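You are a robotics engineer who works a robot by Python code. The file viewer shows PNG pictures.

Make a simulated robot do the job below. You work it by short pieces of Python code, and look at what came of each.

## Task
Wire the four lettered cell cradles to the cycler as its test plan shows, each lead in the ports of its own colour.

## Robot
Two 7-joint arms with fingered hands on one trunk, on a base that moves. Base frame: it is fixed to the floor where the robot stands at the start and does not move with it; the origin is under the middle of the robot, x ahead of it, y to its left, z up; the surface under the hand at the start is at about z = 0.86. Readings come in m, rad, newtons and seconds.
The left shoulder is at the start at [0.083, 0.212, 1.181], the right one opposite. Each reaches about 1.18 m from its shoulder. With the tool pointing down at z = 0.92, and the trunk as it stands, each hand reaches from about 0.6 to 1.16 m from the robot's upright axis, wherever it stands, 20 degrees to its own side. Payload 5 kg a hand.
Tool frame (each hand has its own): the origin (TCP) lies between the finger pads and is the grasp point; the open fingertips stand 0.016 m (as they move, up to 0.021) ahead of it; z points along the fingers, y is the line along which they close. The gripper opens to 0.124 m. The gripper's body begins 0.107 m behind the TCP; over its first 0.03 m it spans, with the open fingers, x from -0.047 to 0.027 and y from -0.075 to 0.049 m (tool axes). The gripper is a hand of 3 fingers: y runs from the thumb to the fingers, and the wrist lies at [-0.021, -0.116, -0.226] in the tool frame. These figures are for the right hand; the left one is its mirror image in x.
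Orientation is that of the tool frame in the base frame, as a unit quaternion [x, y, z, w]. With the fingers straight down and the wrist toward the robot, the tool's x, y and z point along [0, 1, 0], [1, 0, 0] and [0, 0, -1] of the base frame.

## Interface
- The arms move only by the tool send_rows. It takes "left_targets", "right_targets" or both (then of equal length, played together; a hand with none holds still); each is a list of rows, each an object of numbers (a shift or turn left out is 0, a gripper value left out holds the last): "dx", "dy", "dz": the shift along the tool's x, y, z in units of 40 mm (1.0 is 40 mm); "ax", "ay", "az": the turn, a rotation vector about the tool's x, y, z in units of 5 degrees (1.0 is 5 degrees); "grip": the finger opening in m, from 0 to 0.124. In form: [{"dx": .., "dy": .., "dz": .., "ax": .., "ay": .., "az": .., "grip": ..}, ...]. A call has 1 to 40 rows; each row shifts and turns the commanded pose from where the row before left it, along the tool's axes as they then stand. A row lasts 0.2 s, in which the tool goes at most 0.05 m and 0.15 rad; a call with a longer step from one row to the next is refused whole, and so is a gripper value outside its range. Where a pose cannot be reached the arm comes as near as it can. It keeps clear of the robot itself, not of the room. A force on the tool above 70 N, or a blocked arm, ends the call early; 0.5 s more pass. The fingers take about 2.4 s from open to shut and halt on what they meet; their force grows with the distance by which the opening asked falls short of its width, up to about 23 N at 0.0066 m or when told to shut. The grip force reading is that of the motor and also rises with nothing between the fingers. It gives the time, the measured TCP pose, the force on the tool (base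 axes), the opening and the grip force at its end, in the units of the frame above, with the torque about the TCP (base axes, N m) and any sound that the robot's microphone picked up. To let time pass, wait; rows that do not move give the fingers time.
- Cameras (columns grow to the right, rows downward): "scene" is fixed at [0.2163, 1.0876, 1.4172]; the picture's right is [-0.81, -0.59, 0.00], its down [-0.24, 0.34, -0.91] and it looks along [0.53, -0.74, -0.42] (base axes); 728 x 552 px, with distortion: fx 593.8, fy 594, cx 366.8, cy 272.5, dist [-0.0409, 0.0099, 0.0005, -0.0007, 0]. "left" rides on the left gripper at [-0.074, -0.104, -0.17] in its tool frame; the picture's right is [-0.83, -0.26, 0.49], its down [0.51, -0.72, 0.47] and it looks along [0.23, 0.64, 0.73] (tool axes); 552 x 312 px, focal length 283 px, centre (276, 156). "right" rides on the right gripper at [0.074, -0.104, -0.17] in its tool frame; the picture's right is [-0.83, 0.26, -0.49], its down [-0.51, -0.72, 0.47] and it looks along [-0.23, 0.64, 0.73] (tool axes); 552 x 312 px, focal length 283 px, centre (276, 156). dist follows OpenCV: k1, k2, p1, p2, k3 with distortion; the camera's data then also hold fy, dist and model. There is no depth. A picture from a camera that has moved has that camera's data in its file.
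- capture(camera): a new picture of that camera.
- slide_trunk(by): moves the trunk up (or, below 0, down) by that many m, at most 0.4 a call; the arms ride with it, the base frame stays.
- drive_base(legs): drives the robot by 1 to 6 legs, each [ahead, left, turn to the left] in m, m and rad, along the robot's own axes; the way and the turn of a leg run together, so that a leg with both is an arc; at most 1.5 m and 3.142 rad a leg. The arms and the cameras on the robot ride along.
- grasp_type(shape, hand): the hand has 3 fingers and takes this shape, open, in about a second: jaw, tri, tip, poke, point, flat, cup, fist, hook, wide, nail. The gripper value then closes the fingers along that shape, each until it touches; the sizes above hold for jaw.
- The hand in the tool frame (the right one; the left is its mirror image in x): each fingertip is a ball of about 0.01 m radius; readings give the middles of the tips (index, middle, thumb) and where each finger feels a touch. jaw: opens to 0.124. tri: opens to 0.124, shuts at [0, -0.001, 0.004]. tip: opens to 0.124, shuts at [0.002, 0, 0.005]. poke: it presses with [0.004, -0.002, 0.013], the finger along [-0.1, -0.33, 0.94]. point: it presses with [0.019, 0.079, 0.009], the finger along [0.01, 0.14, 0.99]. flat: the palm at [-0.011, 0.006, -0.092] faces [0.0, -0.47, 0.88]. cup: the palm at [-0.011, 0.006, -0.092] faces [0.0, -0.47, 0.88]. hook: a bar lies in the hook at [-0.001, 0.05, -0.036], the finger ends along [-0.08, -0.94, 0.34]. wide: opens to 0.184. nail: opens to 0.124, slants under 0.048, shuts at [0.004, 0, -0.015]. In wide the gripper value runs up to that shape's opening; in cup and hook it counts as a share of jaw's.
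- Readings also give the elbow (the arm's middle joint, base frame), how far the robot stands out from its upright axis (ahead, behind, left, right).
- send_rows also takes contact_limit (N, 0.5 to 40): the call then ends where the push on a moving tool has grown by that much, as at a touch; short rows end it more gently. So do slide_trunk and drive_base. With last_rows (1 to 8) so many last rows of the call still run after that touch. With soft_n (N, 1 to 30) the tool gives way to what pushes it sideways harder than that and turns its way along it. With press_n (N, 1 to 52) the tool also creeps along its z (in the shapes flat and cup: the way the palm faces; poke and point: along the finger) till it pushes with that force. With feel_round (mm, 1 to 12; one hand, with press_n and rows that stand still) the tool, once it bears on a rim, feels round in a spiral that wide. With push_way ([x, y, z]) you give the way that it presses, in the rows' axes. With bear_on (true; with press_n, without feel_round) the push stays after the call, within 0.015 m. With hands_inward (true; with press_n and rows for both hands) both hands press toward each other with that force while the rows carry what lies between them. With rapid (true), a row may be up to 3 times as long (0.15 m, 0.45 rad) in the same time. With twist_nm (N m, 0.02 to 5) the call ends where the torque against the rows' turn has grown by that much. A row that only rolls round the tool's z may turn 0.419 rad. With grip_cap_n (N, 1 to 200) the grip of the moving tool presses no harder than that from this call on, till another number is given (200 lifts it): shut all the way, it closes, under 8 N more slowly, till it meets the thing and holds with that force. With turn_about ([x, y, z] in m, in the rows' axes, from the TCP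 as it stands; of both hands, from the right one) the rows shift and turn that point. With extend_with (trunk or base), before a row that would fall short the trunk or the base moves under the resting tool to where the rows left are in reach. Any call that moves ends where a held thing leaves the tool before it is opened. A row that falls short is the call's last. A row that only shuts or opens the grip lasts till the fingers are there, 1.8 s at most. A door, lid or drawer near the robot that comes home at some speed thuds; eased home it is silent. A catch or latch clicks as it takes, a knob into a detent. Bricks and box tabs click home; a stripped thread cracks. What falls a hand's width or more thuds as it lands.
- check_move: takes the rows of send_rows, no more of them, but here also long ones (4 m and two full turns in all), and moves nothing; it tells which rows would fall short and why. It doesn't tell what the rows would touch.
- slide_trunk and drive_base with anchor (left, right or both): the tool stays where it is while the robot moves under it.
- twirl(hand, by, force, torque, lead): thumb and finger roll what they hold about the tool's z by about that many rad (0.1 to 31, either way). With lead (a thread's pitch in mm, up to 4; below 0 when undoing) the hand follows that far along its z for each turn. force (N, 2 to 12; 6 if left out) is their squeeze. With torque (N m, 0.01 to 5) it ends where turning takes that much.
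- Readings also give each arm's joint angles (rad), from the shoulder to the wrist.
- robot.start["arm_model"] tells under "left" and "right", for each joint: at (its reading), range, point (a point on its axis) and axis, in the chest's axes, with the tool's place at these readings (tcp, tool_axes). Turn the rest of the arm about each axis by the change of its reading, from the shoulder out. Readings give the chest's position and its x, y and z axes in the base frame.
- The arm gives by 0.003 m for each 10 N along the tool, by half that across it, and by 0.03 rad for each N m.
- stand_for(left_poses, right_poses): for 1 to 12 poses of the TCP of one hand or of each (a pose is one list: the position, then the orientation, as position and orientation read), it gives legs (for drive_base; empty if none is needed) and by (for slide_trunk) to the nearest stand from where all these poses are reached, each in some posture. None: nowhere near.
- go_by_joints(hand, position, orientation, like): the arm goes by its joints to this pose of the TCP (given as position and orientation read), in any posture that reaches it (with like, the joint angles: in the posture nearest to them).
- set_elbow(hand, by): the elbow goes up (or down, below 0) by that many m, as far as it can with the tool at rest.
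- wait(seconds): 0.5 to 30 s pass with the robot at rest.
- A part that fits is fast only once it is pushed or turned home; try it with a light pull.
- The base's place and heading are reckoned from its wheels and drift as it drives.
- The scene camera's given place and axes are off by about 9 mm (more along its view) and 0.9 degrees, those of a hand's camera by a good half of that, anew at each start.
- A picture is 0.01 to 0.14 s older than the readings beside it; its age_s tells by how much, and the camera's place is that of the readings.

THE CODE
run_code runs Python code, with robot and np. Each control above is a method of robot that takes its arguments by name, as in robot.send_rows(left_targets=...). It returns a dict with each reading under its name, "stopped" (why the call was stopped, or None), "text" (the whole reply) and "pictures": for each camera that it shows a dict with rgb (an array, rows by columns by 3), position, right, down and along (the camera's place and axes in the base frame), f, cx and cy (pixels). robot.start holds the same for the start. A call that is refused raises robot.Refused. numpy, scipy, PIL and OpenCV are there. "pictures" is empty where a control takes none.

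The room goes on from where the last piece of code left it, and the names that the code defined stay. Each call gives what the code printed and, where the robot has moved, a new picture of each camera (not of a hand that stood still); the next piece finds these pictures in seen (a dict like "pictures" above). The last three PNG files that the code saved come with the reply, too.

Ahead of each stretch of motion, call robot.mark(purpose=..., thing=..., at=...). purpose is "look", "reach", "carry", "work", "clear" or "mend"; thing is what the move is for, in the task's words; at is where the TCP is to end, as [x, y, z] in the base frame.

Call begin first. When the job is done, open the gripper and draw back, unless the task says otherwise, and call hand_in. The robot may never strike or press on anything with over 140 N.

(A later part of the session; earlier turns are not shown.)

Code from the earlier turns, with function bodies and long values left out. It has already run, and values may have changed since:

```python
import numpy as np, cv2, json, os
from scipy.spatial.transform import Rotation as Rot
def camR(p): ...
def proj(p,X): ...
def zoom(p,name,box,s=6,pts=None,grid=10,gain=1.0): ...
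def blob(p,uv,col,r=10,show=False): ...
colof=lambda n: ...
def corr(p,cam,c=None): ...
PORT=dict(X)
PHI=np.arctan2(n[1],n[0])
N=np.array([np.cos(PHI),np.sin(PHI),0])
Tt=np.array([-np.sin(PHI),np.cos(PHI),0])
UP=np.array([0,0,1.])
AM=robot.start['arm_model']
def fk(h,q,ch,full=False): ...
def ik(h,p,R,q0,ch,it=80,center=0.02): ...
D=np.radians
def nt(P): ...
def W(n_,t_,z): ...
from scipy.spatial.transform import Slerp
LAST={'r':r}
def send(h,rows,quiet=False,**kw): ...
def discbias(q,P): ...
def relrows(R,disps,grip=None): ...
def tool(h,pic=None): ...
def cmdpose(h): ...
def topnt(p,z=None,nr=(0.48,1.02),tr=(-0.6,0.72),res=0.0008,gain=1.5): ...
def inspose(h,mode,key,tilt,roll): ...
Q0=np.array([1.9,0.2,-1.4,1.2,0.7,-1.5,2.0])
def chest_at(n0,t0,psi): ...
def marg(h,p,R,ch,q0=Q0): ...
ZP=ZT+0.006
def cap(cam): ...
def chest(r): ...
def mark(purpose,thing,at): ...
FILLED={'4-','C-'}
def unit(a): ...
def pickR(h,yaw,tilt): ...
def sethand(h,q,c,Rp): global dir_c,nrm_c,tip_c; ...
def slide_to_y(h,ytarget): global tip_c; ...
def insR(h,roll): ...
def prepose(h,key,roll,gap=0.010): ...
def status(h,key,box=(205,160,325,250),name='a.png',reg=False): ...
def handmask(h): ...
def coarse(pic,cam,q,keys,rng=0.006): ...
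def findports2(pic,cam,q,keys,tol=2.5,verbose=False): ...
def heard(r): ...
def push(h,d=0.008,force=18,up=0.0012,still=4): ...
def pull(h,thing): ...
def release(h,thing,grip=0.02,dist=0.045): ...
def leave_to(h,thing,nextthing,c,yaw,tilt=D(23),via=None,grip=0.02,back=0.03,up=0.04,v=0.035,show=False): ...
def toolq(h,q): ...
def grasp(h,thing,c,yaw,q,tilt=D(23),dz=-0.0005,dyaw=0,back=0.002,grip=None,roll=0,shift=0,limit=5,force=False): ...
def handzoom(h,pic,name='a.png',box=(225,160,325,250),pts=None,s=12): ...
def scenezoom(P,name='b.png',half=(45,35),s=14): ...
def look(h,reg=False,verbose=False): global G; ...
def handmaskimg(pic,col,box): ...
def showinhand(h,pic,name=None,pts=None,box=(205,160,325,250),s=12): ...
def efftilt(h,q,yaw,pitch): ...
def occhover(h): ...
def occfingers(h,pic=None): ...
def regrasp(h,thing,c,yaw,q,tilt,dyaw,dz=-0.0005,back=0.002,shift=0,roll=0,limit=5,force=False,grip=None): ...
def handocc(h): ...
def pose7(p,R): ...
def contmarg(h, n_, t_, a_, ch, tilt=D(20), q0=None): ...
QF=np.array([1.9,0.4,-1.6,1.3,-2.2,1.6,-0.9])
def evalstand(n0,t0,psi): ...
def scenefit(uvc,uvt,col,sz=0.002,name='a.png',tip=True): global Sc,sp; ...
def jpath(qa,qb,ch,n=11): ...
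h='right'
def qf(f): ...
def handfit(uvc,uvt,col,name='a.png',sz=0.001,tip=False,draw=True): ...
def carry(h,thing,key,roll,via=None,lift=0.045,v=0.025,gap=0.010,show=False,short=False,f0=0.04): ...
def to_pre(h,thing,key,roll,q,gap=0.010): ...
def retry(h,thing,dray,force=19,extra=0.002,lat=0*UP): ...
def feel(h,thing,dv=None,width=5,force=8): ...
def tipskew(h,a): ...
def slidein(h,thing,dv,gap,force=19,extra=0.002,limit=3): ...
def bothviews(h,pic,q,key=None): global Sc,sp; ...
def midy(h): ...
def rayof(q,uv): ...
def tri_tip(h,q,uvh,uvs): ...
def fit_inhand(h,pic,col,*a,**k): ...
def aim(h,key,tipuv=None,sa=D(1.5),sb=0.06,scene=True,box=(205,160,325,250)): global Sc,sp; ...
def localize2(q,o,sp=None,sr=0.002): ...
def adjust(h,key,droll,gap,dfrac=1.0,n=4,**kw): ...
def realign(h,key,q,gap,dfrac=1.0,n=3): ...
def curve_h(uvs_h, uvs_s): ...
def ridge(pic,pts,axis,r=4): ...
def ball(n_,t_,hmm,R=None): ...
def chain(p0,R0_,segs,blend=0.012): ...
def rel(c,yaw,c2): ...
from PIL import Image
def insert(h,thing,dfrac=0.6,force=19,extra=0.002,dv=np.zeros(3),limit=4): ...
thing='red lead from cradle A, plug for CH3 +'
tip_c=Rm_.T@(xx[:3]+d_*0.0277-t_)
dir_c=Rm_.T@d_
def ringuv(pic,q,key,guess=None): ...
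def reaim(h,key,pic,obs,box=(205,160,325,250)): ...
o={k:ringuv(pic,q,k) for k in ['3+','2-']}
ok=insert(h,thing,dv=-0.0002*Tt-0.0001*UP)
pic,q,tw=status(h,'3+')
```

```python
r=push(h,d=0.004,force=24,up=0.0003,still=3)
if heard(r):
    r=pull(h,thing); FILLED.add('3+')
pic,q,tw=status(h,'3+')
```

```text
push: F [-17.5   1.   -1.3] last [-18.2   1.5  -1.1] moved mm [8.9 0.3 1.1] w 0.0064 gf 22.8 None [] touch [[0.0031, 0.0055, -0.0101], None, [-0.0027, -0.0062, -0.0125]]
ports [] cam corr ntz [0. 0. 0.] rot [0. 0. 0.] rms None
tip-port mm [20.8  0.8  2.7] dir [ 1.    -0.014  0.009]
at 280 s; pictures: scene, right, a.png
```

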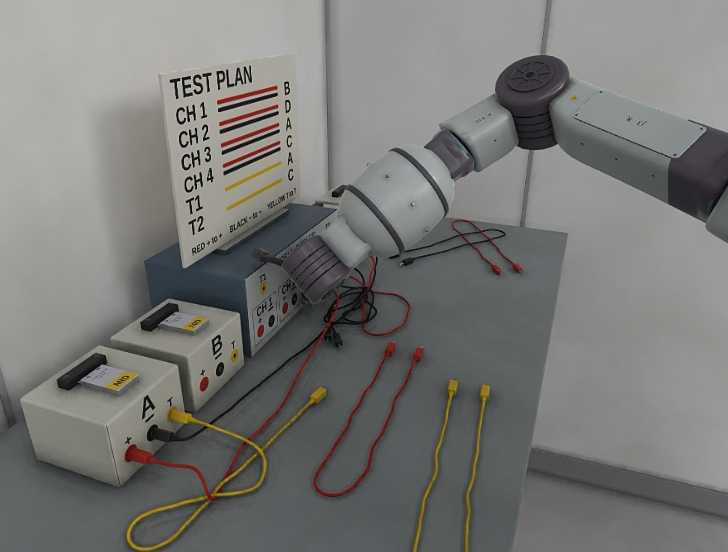

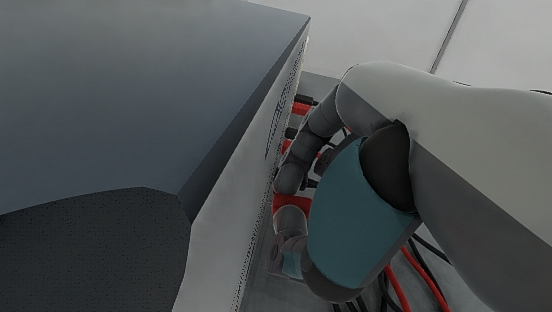

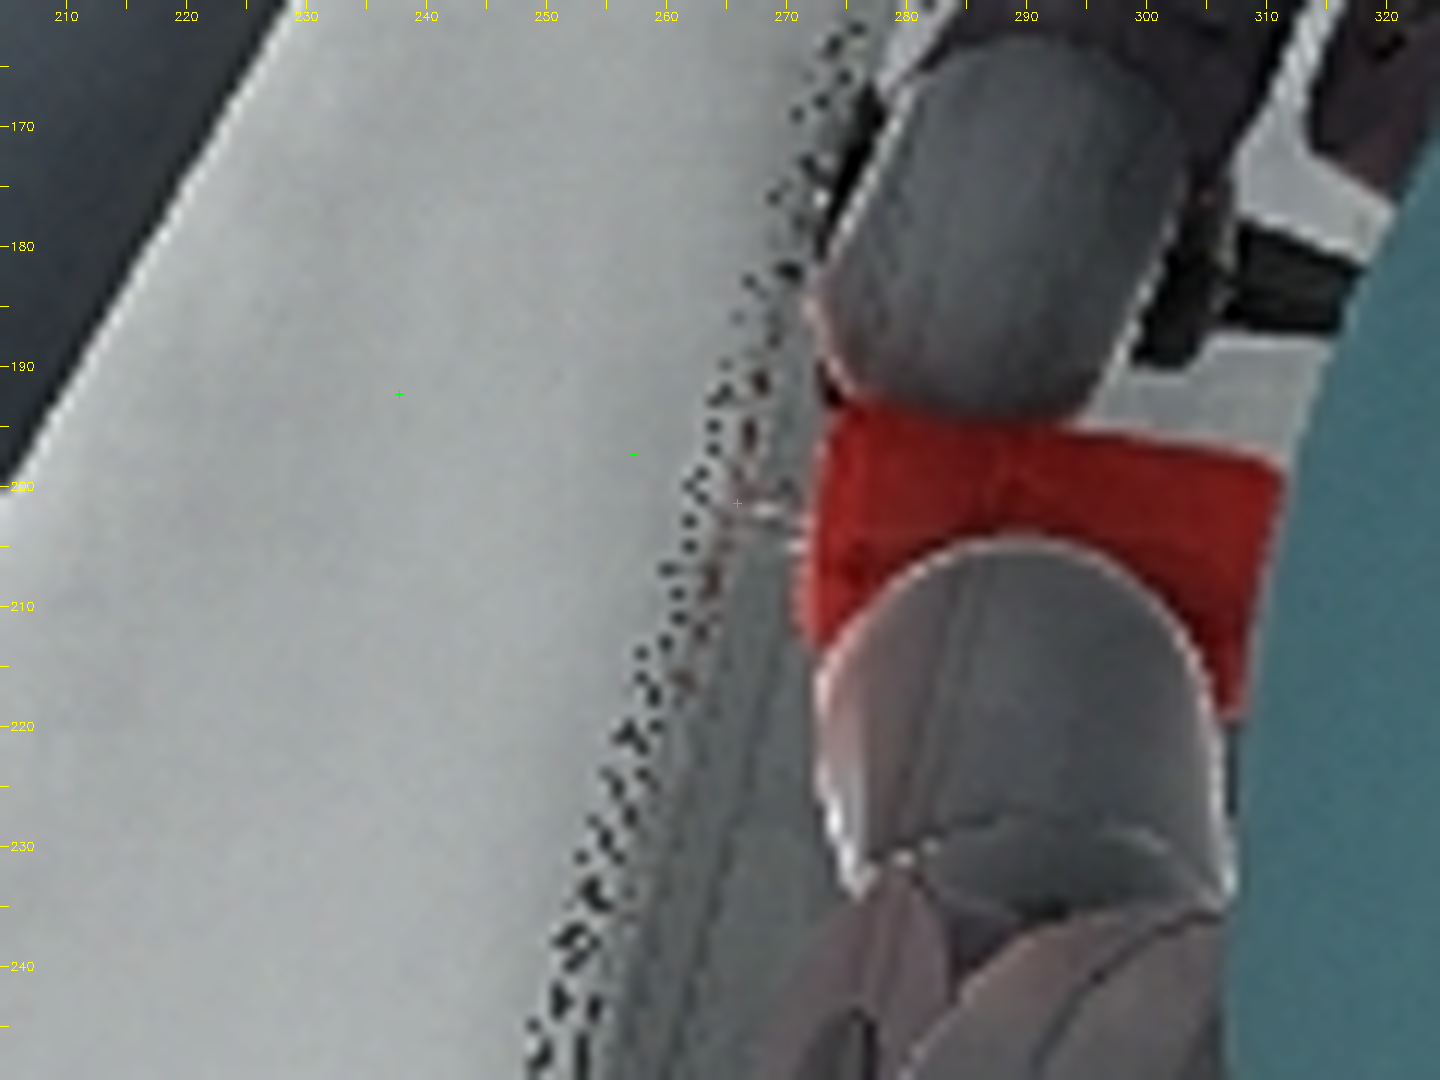

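```python
print('cam',nt(q['position']).round(4))
pp,RR=toolq(h,q); print('tcp',nt(pp).round(4))
for f in LAST['r'][h+'_fingertips']: print(nt(pp+RR@np.array(f)).round(4))
print('axes',nt(RR[:,0]).round(3),nt(RR[:,1]).round(3),nt(RR[:,2]).round(3)); print(LAST['r'][h+'_moment'], nt(np.array(LAST['r'][h+'_moment'])))
print(nt(cmdpose(h)[0]-tool(h)[0])*1000)
sp=cap('scene'); zoom(sp,'a.png',(230,220,390,350),9,gain=1.6)
```

```text
cam [0.9763 0.199  1.0232]
tcp [0.9683 0.034  0.8867]
[0.9685 0.0272 0.9056]
[0.9297 0.0591 0.9418]
[0.9618 0.0538 0.8958]
axes [0.921 0.075 0.382] [-0.071 -0.933  0.354] [ 0.383 -0.353 -0.854]
[0.05, -0.24, 0.0] [-0.0182 -0.2445  0.    ]
[ 5.6409 -0.379  -1.2289]
at 280 s; pictures: scene, a.png
```

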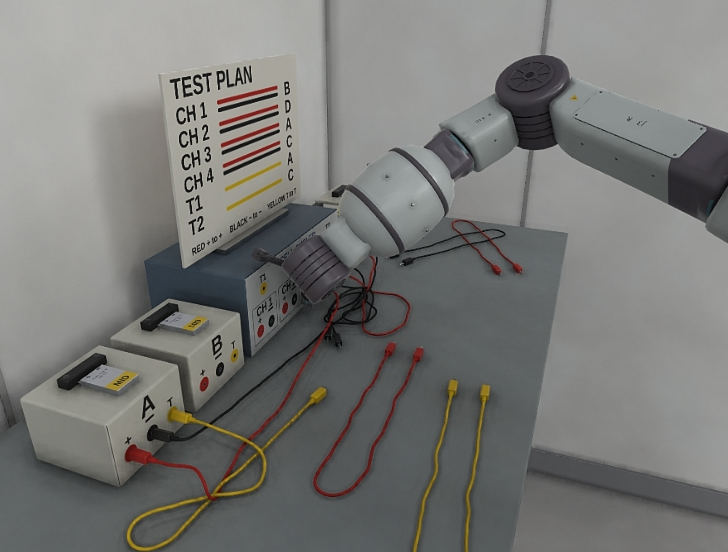

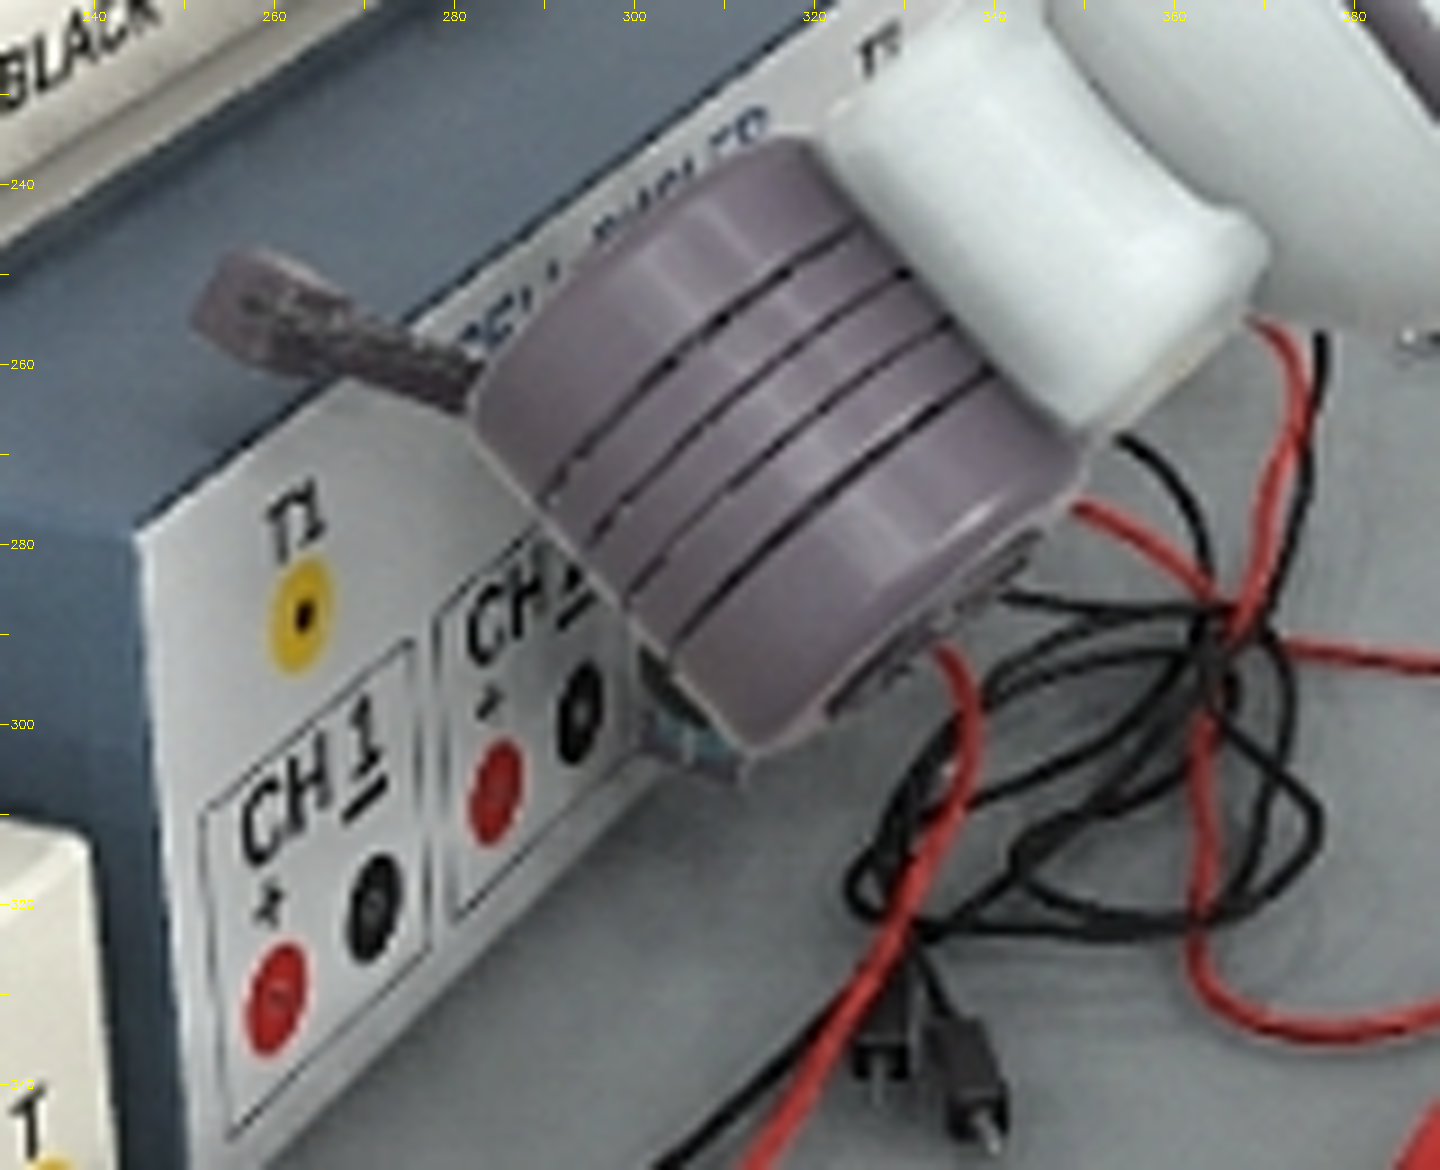

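```python
pp,RR=tool(h)
mark('mend',thing+', regrip behind its shoulders',pp-0.022*N-0.004*UP)
rows=relrows(RR,[-0.0033*N,-0.0033*N,0*N])
rows+=[{'grip':0.018}]
dv=-0.0208*N-0.0041*UP-0.0009*Tt
rows+=relrows(RR,[dv/4]*4+[0*N])
r=send(h,rows,grip_cap_n=200)
pic,q=look(h)
pp,RR=toolq(h,q)
for f in r[h+'_fingertips']: print(nt(pp+RR@np.array(f)).round(4))
zoom(pic,'a.png',(205,150,325,250),11,gain=1.7,grid=5,pts=proj(q,np.array([PORT['3+'],PORT['3+']-0.0043*N,PORT['3+']-0.0313*N])))
```

```text
t 283.1 stop: None | ntz [0.9461 0.0325 0.8814] F ntz [ 0.9 -0.1  0.2] M [-0.01, 0.01, -0.04] w 0.0175 gf 0.0
   q [2.403, 0.621, -2.327, 1.707, -2.243, 1.688, -0.344] elbow [ 0.58 -0.04  1.27] tips [[0.0045, 0.0194, -0.0144], [-0.0128, -0.0047, -0.0575], [0.0022, -0.0198, -0.0154]]
   > right joints allow a turn about the tool's z of: [4.014, -1.222]
ports ['2-'] cam corr ntz [-0.8 -0.4  0. ] rot [-0.1  0.  -0. ] rms 0.01
[0.9439 0.0193 0.9022]
[0.913  0.0555 0.924 ]
[0.9439 0.056  0.8883]
at 283 s; pictures: scene, right, a.png
```

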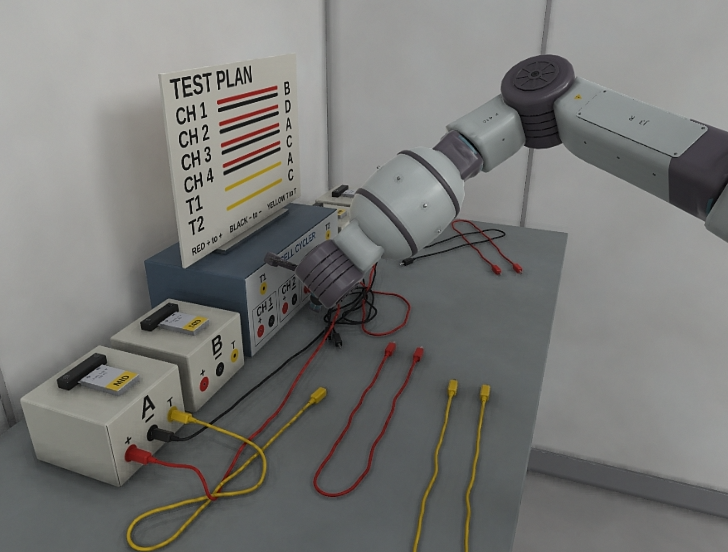

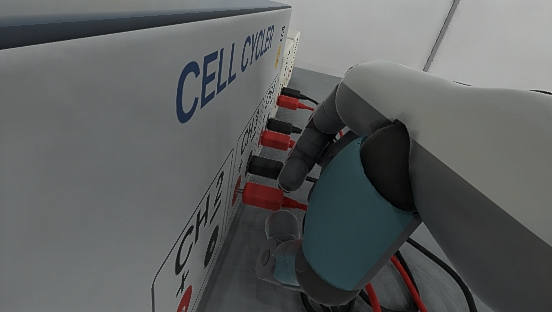

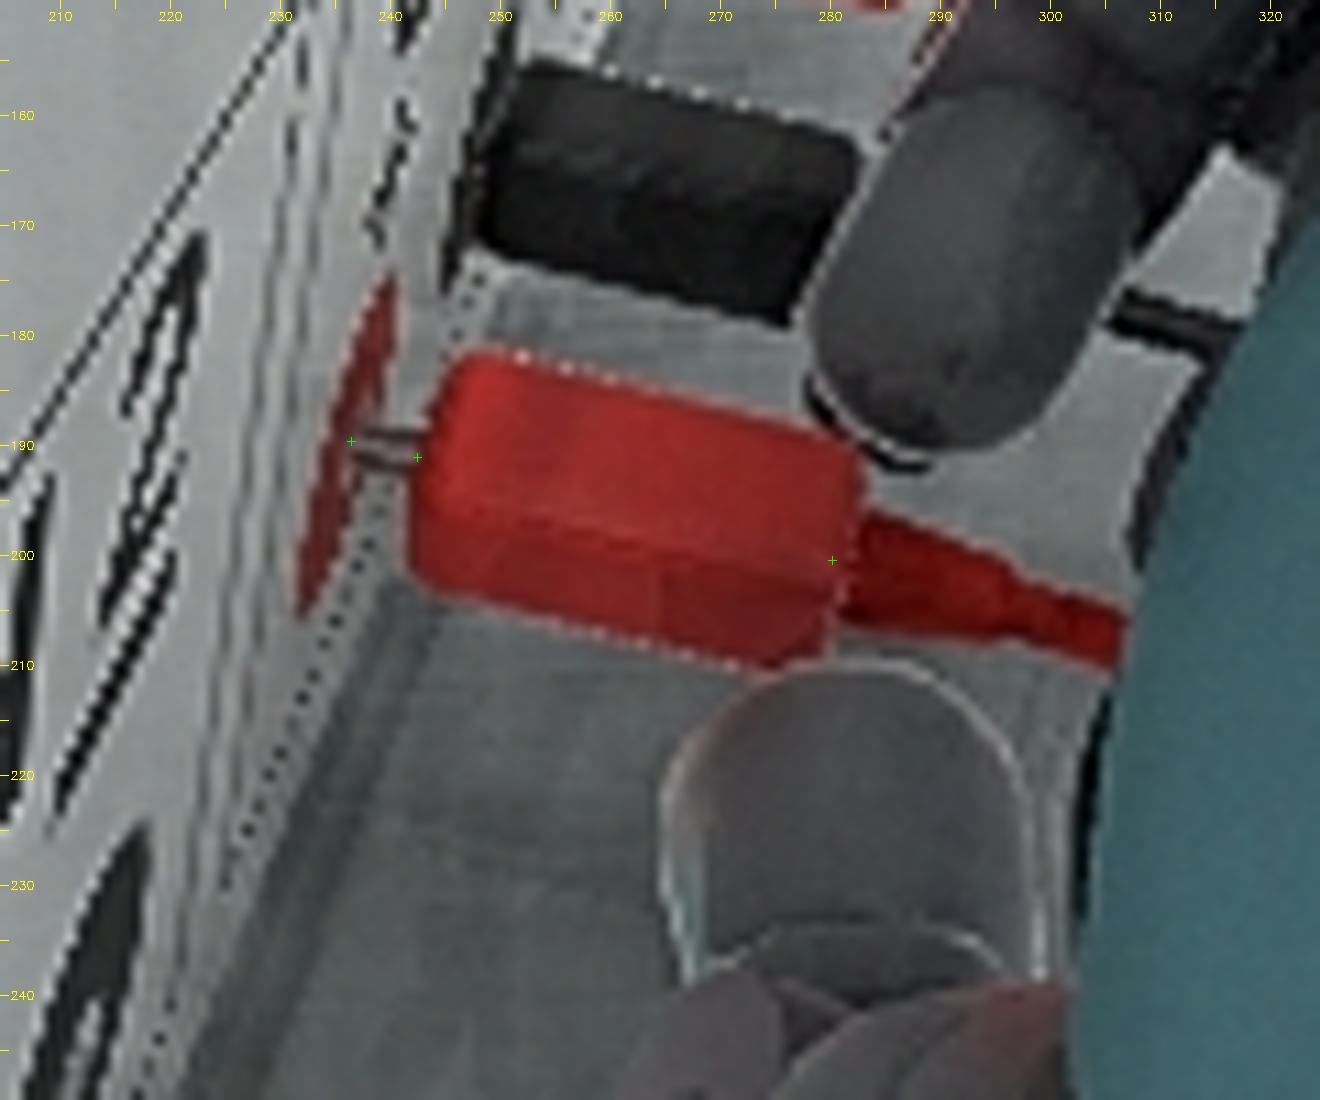

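```python
pp,RR=tool(h)
mark('work',thing,pp+0.005*N)
r=send(h,[{'grip':0.0},{}],grip_cap_n=200)
print(heard(r))
if not heard(r):
    r=push(h,d=0.006,force=24,up=-0.001,still=3)
pic,q=look(h)
zoom(pic,'a.png',(205,150,325,250),11,gain=1.7,grid=5,pts=proj(q,np.array([PORT['3+'],PORT['3+']-0.027*N])))
```

```text
t 284.8 stop: None | ntz [0.9461 0.0327 0.8816] F ntz [-2.3 -0.8  0.4] M [0.01, 0.0, 0.02] w 0.0053 gf 22.6
   q [2.403, 0.621, -2.325, 1.707, -2.241, 1.689, -0.344] elbow [ 0.58 -0.04  1.27] tips [[0.0063, 0.0112, -0.0152], [-0.0134, -0.0052, -0.0695], [0.0026, -0.015, -0.0172]]
   > left_mean force: [0.07, 0.03, 0.16]
   > right_mean force: [-1.02, -0.51, -0.16]
   > right_touch: [[0.0068, 0.0055, -0.0133], -, [0.0068, -0.0076, -0.0121]]
   > right joints allow a turn about the tool's z of: [4.014, -1.222]
[]
push: F [-17.6  -0.4   0.1] last [-19.8  -1.    0. ] moved mm [ 6.9 -0.6 -0.9] w 0.0058 gf 23.2 None ['heard: snap'] touch [[0.0061, 0.0046, -0.0146], None, [0.004, -0.0084, -0.0141]]
ports ['2-'] cam corr ntz [-0.5 -0.6  0. ] rot [-0.1  0.  -0. ] rms 0.02
at 286 s; pictures: scene, right, a.png
```

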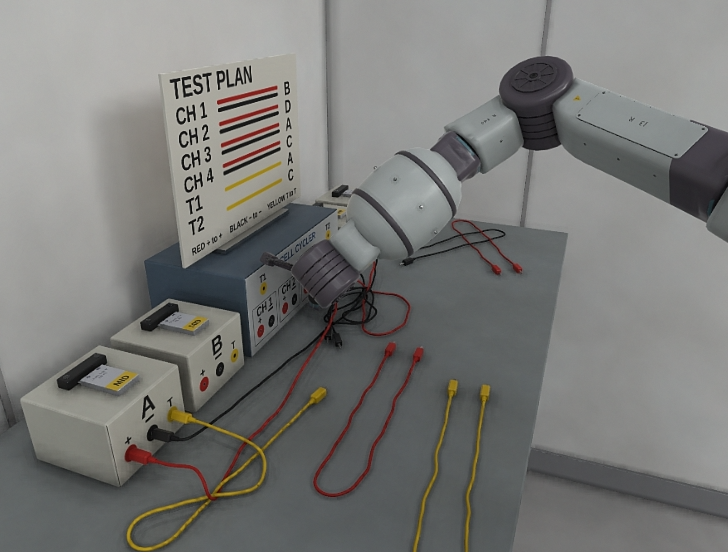

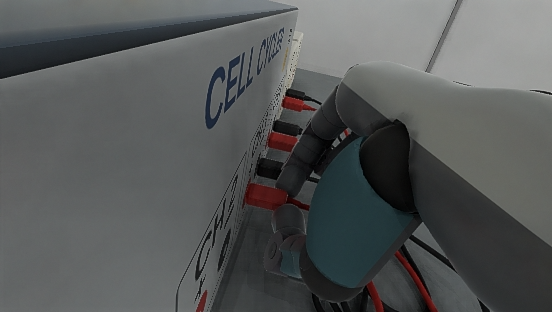

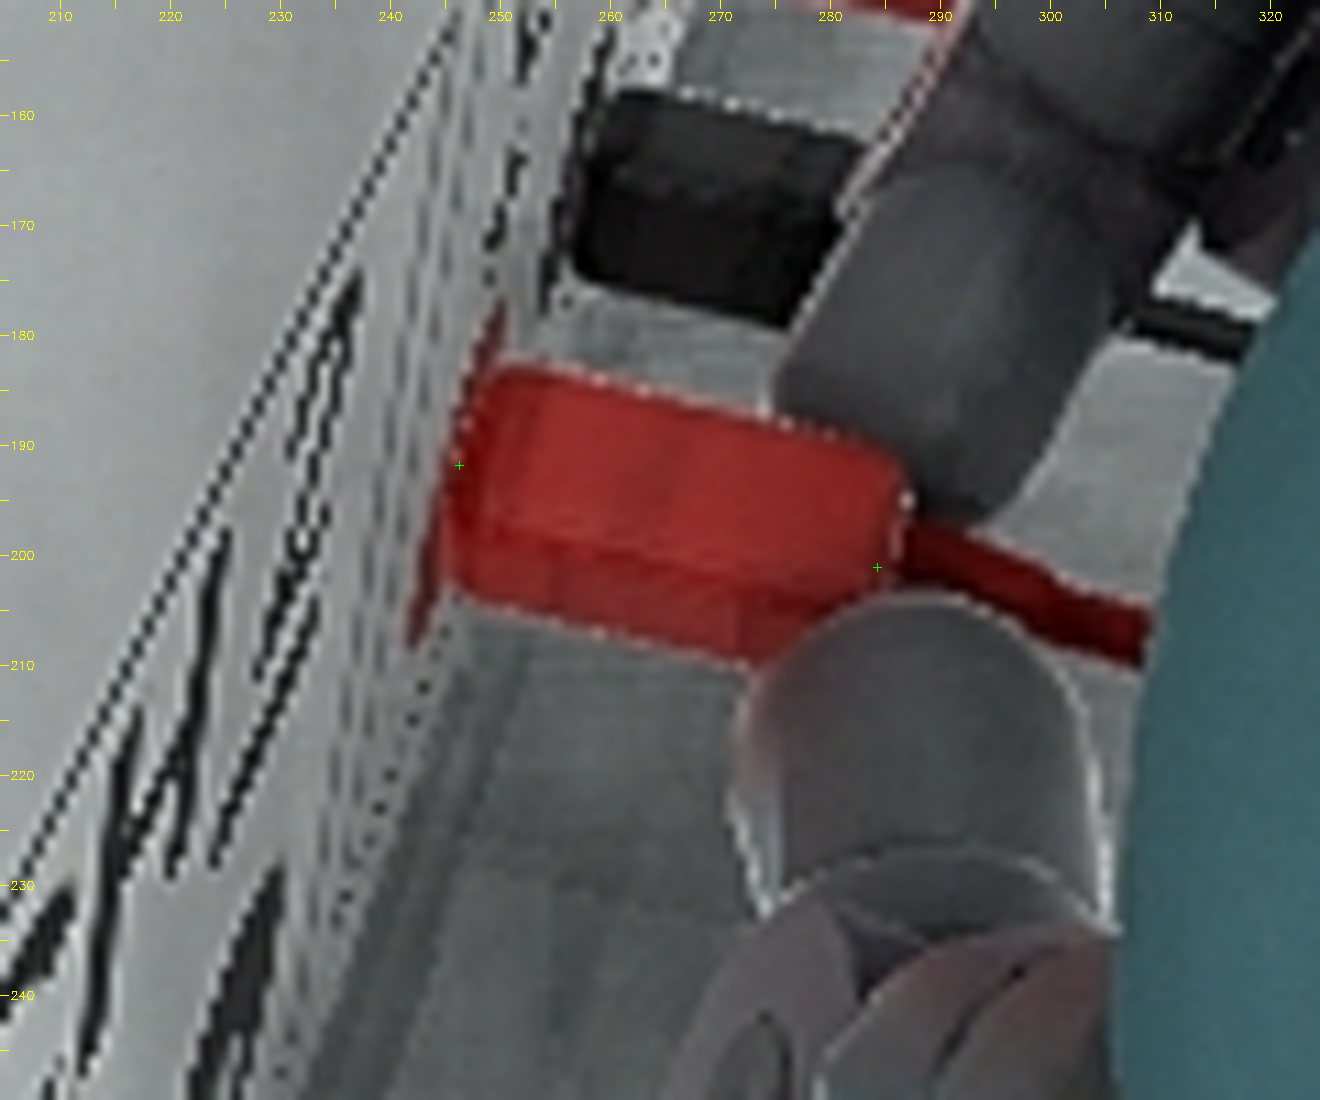

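```python
r=pull(h,thing); FILLED.add('3+')
pic,q=look(h)
zoom(pic,'a.png',(205,150,325,250),8,gain=1.7,grid=5,pts=proj(q,np.array([PORT['3+'],PORT['3+']-0.027*N])))
sp=cap('scene'); Sc=corr(sp,'scene')
Image.fromarray(topnt(Sc,nr=(0.5,1.02),tr=(-0.6,0.35),res=0.0006)).save('c.png')
```

```text
pull: F [-0.  -1.1 -0.1] last [-1.6 -0.7 -0.7] moved mm [-8.3 -0.9  0.3] w 0.0012 None []
ports ['2-'] cam corr ntz [-0.3  0.6 -0. ] rot [0.1 0.  0. ] rms 0.02
at 288 s; pictures: scene, right, a.png, c.png
```

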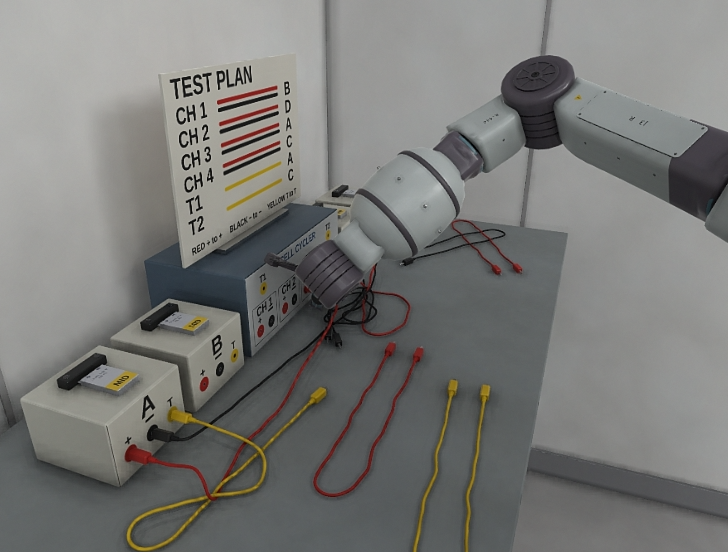

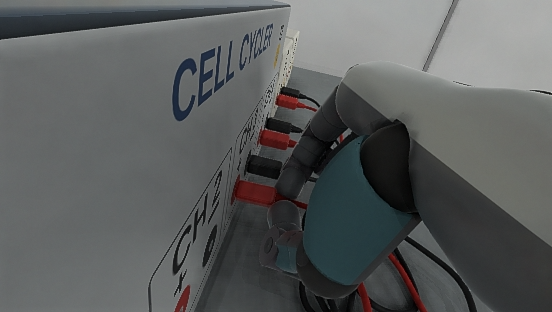

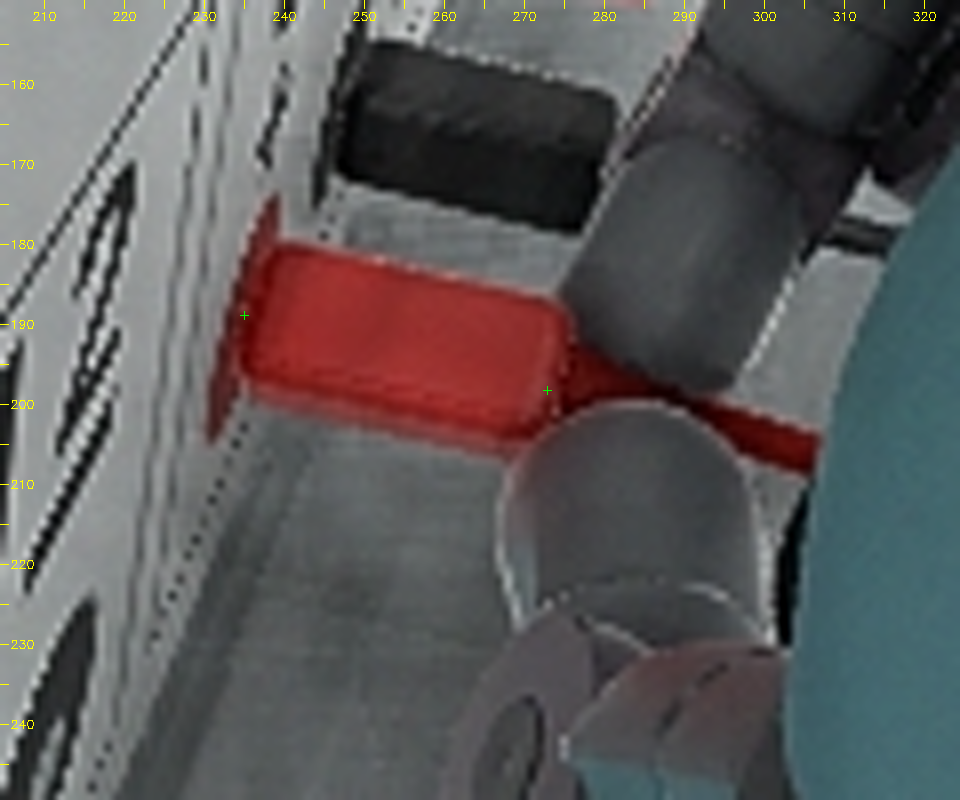

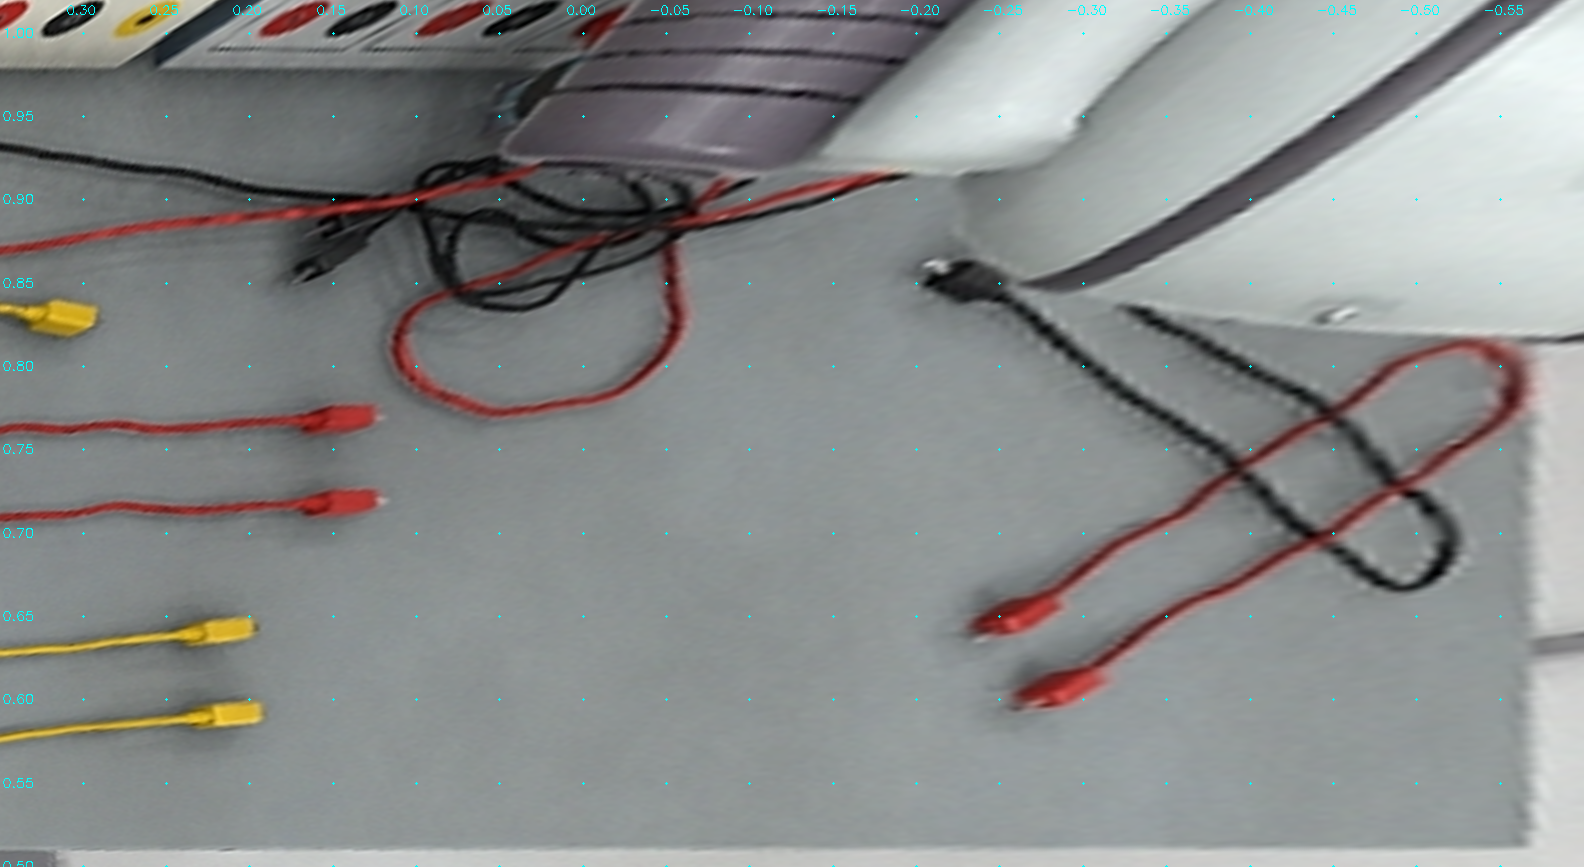

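```python
ch=chest(LAST['r']); qn=np.array(LAST['r'][h+'_joint angles'])
print('shoulder',nt(fk(h,qn,ch,True)[2][0]).round(3),'range',np.round(AM[h]['range'],2).tolist())
def showq(nm,p,R,q0):
    m,q_=marg(h,p,R,ch,q0); J=fk(h,q_,ch,True)[2]
    print(nm,'marg',m,q_.round(2),'elbow',nt(J[3]).round(2),'wrist',nt(J[5]).round(2)); return q_
for k,ro in [('D-',-18),('D-',-10),('D-',0),('D+',-20),('2-',-9),('2+',-20),('CT',25),('T2',0)]:
    showq(k+' %d'%ro,*inspose(h,1,k,D(21),D(ro)),qn)
for nm,n_,t_,a_ in [('K4a',0.89,-0.25,78),('K4b',0.85,-0.225,60),('R4b',0.605,-0.285,97),('R4a',0.65,-0.26,100),('R4a',0.65,-0.26,115),('K2',0.85,0.15,105),('K2',0.85,0.15,115)]:
    m,q_,el=contmarg(h,n_,t_,a_,ch,q0=qn); print(nm,a_,m,q_.round(2),el.round(2))
```

```text
shoulder [0.215 0.335 1.179] range [[-1.15, 2.97], [-0.4, 2.57], [-2.57, 2.57], [0.03, 2.51], [-2.86, 2.86], [-2.01, 2.01], [-3.0, 3.0]]
D- -18 marg 0.33 [ 2.09  1.01 -1.87  1.11 -2.53  1.21 -0.98] elbow [ 0.46 -0.16  1.16] wrist [ 0.88 -0.2   1.04]
D- -10 marg 0.46 [ 2.07  1.03 -1.79  1.07 -2.4   1.18 -1.09] elbow [ 0.45 -0.16  1.16] wrist [ 0.88 -0.22  1.06]
D- 0 marg 0.5 [ 2.06  1.03 -1.7   0.99 -2.22  1.15 -1.23] elbow [ 0.45 -0.16  1.16] wrist [ 0.88 -0.25  1.09]
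D+ -20 marg 0.29 [ 2.11  1.01 -1.9   1.22 -2.57  1.3  -0.91] elbow [ 0.46 -0.16  1.17] wrist [ 0.88 -0.15  1.03]
2- -9 marg 0.28 [ 2.27  0.64 -2.04  1.64 -2.17  1.73 -0.4 ] elbow [ 0.58 -0.04  1.23] wrist [0.88 0.25 1.06]
2+ -20 marg 0.19 [ 2.32  0.48 -2.19  1.61 -2.15  1.82 -0.31] elbow [0.62 0.02 1.25] wrist [0.88 0.31 1.03]
CT 25 marg 0.5 [ 2.03  1.05 -1.56  1.09 -1.84  1.27 -1.27] elbow [ 0.44 -0.17  1.16] wrist [ 0.88 -0.22  1.12]
T2 0 marg 0.38 [ 2.25  0.94 -1.8   1.58 -2.21  1.62 -0.76] elbow [ 0.49 -0.14  1.21] wrist [0.88 0.06 1.16]
K4a 78 0.06 [ 1.56  1.28 -1.08  1.25 -1.48  0.78 -2.94] [ 0.32 -0.21  1.1 ]
K4b 60 0.5 [ 1.61  1.43 -1.25  1.57 -1.92  0.71 -2.18] [ 0.26 -0.22  1.14]
R4b 97 -0.62 [ 2.62  1.83 -2.17  1.53 -1.11  0.98 -2.99] [ 0.09 -0.21  1.11]
R4a 100 -0.68 [ 2.32  1.7  -2.    1.51 -0.96  0.88 -2.99] [ 0.14 -0.22  1.16]
R4a 115 -1.03 [ 2.08  1.58 -1.8   1.33 -0.77  1.06 -2.99] [ 0.2  -0.23  1.17]
K2 105 0.5 [ 1.79  1.18 -1.42  1.89 -1.8   0.74 -2.51] [ 0.38 -0.19  1.11]
K2 115 0.16 [ 1.71  1.15 -1.32  1.82 -1.6   0.79 -2.84] [ 0.38 -0.19  1.1 ]
at 288 s; pictures: none, as the robot has not moved
```

```python
print(Q0,QF)
INS=[('D-',-10),('2-',-9),('D+',-20),('2+',-20),('1-',-9),('B-',0),('1+',-20),('B+',-18),('CT',25),('T2',0),('T1',0)]
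PKS=[('K4a',0.89,-0.25,78),('K4b',0.85,-0.225,60),('R4b',0.605,-0.285,97),('R4a',0.65,-0.26,112),('K2',0.85,0.15,115),('K2+',0.85,0.15,130),('R2a',0.768,0.143,-70),('R2b',0.717,0.14,-88),('Y2a',0.64,0.21,-86),('Y2b',0.59,0.21,-68),('Y1b',0.82,0.32,-100)]
for st in [None,(0.06,0.47,-5),(0.06,0.35,-5),(0.10,0.30,-5)]:
    ch_=ch if st is None else chest_at(st[0],st[1],D(st[2]))
    print('stand',st)
    for nm,q0 in (('P',Q0),('F',QF)):
        print(' ',nm,'ins',{k:marg(h,*inspose(h,1,k,D(21),D(ro)),ch_,q0)[0] for k,ro in INS})
        print(' ',nm,'pick',{k:contmarg(h,n_,t_,a_,ch_,q0=q0)[0] for k,n_,t_,a_ in PKS})
```

```text
[ 1.9  0.2 -1.4  1.2  0.7 -1.5  2. ] [ 1.9  0.4 -1.6  1.3 -2.2  1.6 -0.9]
stand None
  P ins {'D-': 0.5, '2-': np.float64(0.05), 'D+': 0.5, '2+': np.float64(-0.07), '1-': np.float64(0.01), 'B-': np.float64(0.05), '1+': np.float64(-0.06), 'B+': np.float64(-0.02), 'CT': 0.5, 'T2': np.float64(0.25), 'T1': np.float64(0.09)}
  P pick {'K4a': 0.5, 'K4b': 0.5, 'R4b': 0.5, 'R4a': np.float64(0.49), 'K2': 0.5, 'K2+': 0.5, 'R2a': np.float64(-1.16), 'R2b': np.float64(-1.41), 'Y2a': np.float64(-1.34), 'Y2b': np.float64(-1.15), 'Y1b': np.float64(-1.35)}
  F ins {'D-': np.float64(0.46), '2-': np.float64(0.28), 'D+': np.float64(0.29), '2+': np.float64(0.19), '1-': np.float64(0.25), 'B-': np.float64(0.3), '1+': np.float64(0.17), 'B+': np.float64(0.15), 'CT': 0.5, 'T2': np.float64(0.38), 'T1': np.float64(0.27)}
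  F pick {'K4a': np.float64(0.06), 'K4b': 0.5, 'R4b': np.float64(-0.62), 'R4a': np.float64(-0.97), 'K2': np.float64(0.16), 'K2+': np.float64(-0.24), 'R2a': np.float64(0.15), 'R2b': np.float64(0.17), 'Y2a': np.float64(0.24), 'Y2b': np.float64(0.23), 'Y1b': np.float64(0.21)}
stand (0.06, 0.47, -5)
  P ins {'D-': 0.5, '2-': np.float64(0.13), 'D+': 0.5, '2+': np.float64(0.02), '1-': np.float64(0.07), 'B-': np.float64(0.07), '1+': np.float64(-0.04), 'B+': np.float64(-0.04), 'CT': 0.5, 'T2': np.float64(0.32), 'T1': np.float64(0.13)}
  P pick {'K4a': 0.5, 'K4b': 0.5, 'R4b': 0.5, 'R4a': 0.5, 'K2': 0.5, 'K2+': 0.5, 'R2a': np.float64(-0.86), 'R2b': np.float64(-1.3), 'Y2a': np.float64(-1.32), 'Y2b': np.float64(-1.14), 'Y1b': np.float64(-1.24)}
  F ins {'D-': 0.5, '2-': np.float64(0.37), 'D+': np.float64(0.42), '2+': np.float64(0.27), '1-': np.float64(0.32), 'B-': np.float64(0.33), '1+': np.float64(0.23), 'B+': np.float64(0.17), 'CT': 0.5, 'T2': np.float64(0.48), 'T1': np.float64(0.33)}
  F pick {'K4a': np.float64(-0.05), 'K4b': 0.5, 'R4b': np.float64(-0.7), 'R4a': np.float64(-0.77), 'K2': np.float64(0.05), 'K2+': np.float64(-0.35), 'R2a': np.float64(0.13), 'R2b': np.float64(0.15), 'Y2a': np.float64(0.21), 'Y2b': np.float64(0.21), 'Y1b': np.float64(0.1)}
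stand (0.06, 0.35, -5)
  P ins {'D-': 0.5, '2-': np.float64(0.05), 'D+': np.float64(0.48), '2+': np.float64(-0.05), '1-': np.float64(0.02), 'B-': np.float64(0.05), '1+': np.float64(-0.05), 'B+': np.float64(-0.07), 'CT': 0.5, 'T2': np.float64(0.21), 'T1': np.float64(0.1)}
  P pick {'K4a': 0.5, 'K4b': 0.5, 'R4b': 0.5, 'R4a': 0.5, 'K2': 0.5, 'K2+': 0.5, 'R2a': np.float64(-0.97), 'R2b': np.float64(-1.27), 'Y2a': np.float64(-1.25), 'Y2b': np.float64(-1.02), 'Y1b': np.float64(-1.2)}
  F ins {'D-': 0.5, '2-': np.float64(0.31), 'D+': np.float64(0.4), '2+': np.float64(0.21), '1-': np.float64(0.28), 'B-': np.float64(0.29), '1+': np.float64(0.17), 'B+': np.float64(0.11), 'CT': 0.5, 'T2': np.float64(0.39), 'T1': np.float64(0.3)}
  F pick {'K4a': np.float64(0.38), 'K4b': 0.5, 'R4b': np.float64(-0.33), 'R4a': np.float64(-0.58), 'K2': np.float64(0.37), 'K2+': np.float64(-0.1), 'R2a': np.float64(0.15), 'R2b': np.float64(0.19), 'Y2a': np.float64(0.26), 'Y2b': np.float64(0.27), 'Y1b': np.float64(0.07)}
stand (0.1, 0.3, -5)
  P ins {'D-': np.float64(0.46), '2-': np.float64(0.02), 'D+': np.float64(0.34), '2+': np.float64(-0.04), '1-': np.float64(0.02), 'B-': np.float64(0.03), '1+': np.float64(-0.04), 'B+': np.float64(-0.1), 'CT': 0.5, 'T2': np.float64(0.15), 'T1': np.float64(0.1)}
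  P pick {'K4a': 0.5, 'K4b': 0.5, 'R4b': 0.5, 'R4a': 0.5, 'K2': 0.5, 'K2+': 0.5, 'R2a': np.float64(-1.04), 'R2b': np.float64(-1.27), 'Y2a': np.float64(-1.23), 'Y2b': np.float64(-0.95), 'Y1b': np.float64(-1.24)}
  F ins {'D-': np.float64(0.47), '2-': np.float64(0.27), 'D+': np.float64(0.38), '2+': np.float64(0.17), '1-': np.float64(0.24), 'B-': np.float64(0.26), '1+': np.float64(0.14), 'B+': np.float64(0.05), 'CT': 0.5, 'T2': np.float64(0.33), 'T1': np.float64(0.27)}
  F pick {'K4a': 0.5, 'K4b': 0.5, 'R4b': np.float64(-0.17), 'R4a': np.float64(-0.52), 'K2': 0.5, 'K2+': np.float64(0.09), 'R2a': np.float64(0.18), 'R2b': np.float64(0.23), 'Y2a': np.float64(0.31), 'Y2b': np.float64(0.31), 'Y1b': np.float64(0.14)}
at 288 s; pictures: none, as the robot has not moved
```

```python
from scipy.optimize import minimize
rg=np.array(AM[h]['range'])
def bestmarg(p,R,ch,q0):
    q,e,a=ik(h,p,R,q0,ch,it=40)
    def eq(x):
        pp,RR=fk(h,x[:7],ch)[:2]; return np.r_[(pp-p)*5,Rot.from_matrix(RR@R.T).as_rotvec()]
    s=minimize(lambda x:-x[7],np.r_[q,0],constraints=[{'type':'eq','fun':eq},{'type':'ineq','fun':lambda x:np.r_[x[:7]-rg[:,0]-x[7],rg[:,1]-x[:7]-x[7]]}],method='SLSQP',options={'maxiter':60})
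    return round(s.x[7],2),s.x[:7].round(2),nt(fk(h,s.x[:7],ch,True)[2][3]).round(2)
for st in [None,(0.06,0.47,-5),(0.0,0.47,-5),(0.06,0.55,-5),(0.06,0.47,5),(0.06,0.47,-15)]:
    ch_=ch if st is None else chest_at(st[0],st[1],D(st[2]))
    for tl in (21,24):
        p_,R_=inspose(h,1,'2+',D(tl),D(-20))
        print(st,tl,marg(h,p_,R_,ch_,Q0)[0],bestmarg(p_,R_,ch_,Q0))
```

```text
None 21 -0.07 (np.float64(0.18), array([ 2.31,  0.48, -2.17,  1.61,  0.98, -1.83,  2.82]), array([0.62, 0.02, 1.24]))
None 24 -0.1 (np.float64(0.16), array([ 2.28,  0.51, -2.13,  1.63,  0.9 , -1.85,  2.84]), array([0.62, 0.01, 1.23]))
(0.06, 0.47, -5) 21 0.02 (np.float64(0.31), array([ 2.28,  0.35, -2.21,  1.31,  1.02, -1.7 ,  2.69]), array([0.57, 0.07, 1.23]))
(0.06, 0.47, -5) 24 0.02 (np.float64(0.28), array([ 2.25,  0.38, -2.15,  1.34,  0.92, -1.72,  2.72]), array([0.56, 0.06, 1.22]))
(0.0, 0.47, -5) 21 0.13 (np.float64(0.38), array([ 2.22,  0.26, -2.18,  1.05,  1.01, -1.63,  2.56]), array([0.52, 0.12, 1.21]))
(0.0, 0.47, -5) 24 0.14 (np.float64(0.39), array([ 2.22,  0.28, -2.18,  1.09,  0.96, -1.62,  2.61]), array([0.52, 0.11, 1.21]))
(0.06, 0.55, -5) 21 0.09 (np.float64(0.37), array([ 2.28,  0.47, -2.2 ,  1.32,  0.94, -1.64,  2.63]), array([0.54, 0.1 , 1.23]))
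(0.06, 0.55, -5) 24 0.11 (np.float64(0.35), array([ 2.24,  0.5 , -2.14,  1.35,  0.85, -1.66,  2.66]), array([0.54, 0.09, 1.22]))
(0.06, 0.47, 5) 21 -0.03 (np.float64(0.26), array([ 2.31,  0.6 , -2.23,  1.45,  0.98, -1.75,  2.74]), array([0.59, 0.05, 1.24]))
(0.06, 0.47, 5) 24 -0.03 (np.float64(0.24), array([ 2.28,  0.64, -2.17,  1.48,  0.9 , -1.77,  2.76]), array([0.58, 0.04, 1.23]))
(0.06, 0.47, -15) 21 0.08 (np.float64(0.37), array([ 2.25,  0.1 , -2.2 ,  1.14,  1.05, -1.64,  2.63]), array([0.54, 0.1 , 1.22]))
(0.06, 0.47, -15) 24 0.08 (np.float64(0.34), array([ 2.22,  0.13, -2.14,  1.18,  0.95, -1.66,  2.66]), array([0.54, 0.09, 1.21]))
at 288 s; pictures: none, as the robot has not moved
```

```python
c=W(0.889,-0.25,ZP); yaw=PHI+D(60); TILT=D(21)
R0_=cmdpose(h)[1]; Rg=pickR(h,yaw+D(17),TILT); S_=Slerp([0,1],Rot.from_matrix([R0_,Rg]))
r=leave_to(h,thing,'black lead for cradle D, first plug',c,yaw+D(17),TILT,via=[(W(0.885,-0.03,0.955),S_(0.3).as_matrix()),(W(0.87,-0.2,0.945),S_(0.8).as_matrix())],back=0.028,up=0.035,show=True)
pic,q=look(h)
uv=proj(q,np.array([c,c+0.0277*unit(yaw),W(0.85,-0.225,ZP)])); print(uv)
zoom(pic,'a.png',(150,150,330,300),8,gain=1.9,pts=uv)
```

```text
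0 [ 2.36  0.65 -2.26  1.7  -2.28  1.72 -0.37] 0.0 0.0 elbow [ 0.58 -0.05  1.25]
4 [ 2.39  0.78 -2.16  1.86 -2.36  1.77 -0.49] 0.0 0.0 elbow [ 0.53 -0.09  1.26]
8 [ 2.28  1.3  -1.86  1.96 -2.49  1.23 -1.24] 0.0 0.0 elbow [ 0.33 -0.21  1.19]
12 [ 2.07  1.42 -1.62  1.54 -1.76  0.72 -2.37] 0.0 0.0 elbow [ 0.28 -0.22  1.17]
15 [ 1.88  1.32 -1.46  1.22 -1.31  0.76 -2.99] 0.0 0.003 elbow [ 0.32 -0.21  1.15]
t 292.4 stop: None | ntz [ 0.8856 -0.278   0.888 ] F ntz [ 0.1  0.3 -0.5] M [-0.03, 0.02, 0.0] w 0.021 gf 0.0
   q [1.998, 1.325, -1.607, 1.215, -1.255, 0.73, -3.014] elbow [ 0.31 -0.22  1.16] tips [[0.0046, 0.02, -0.0151], [-0.0134, -0.0038, -0.0571], [0.0028, -0.0208, -0.0169]]
   > right joints allow a turn about the tool's z of: [2.269, 0.0]
ports ['CT'] cam corr ntz [0.9 1.5 0. ] rot [ 0.2 -0.1  0.2] rms 0.02
[[241.8942 219.4377]
 [212.0215 203.7465]
 [206.0384 271.3186]]
at 292 s; pictures: scene, right, a.png
```

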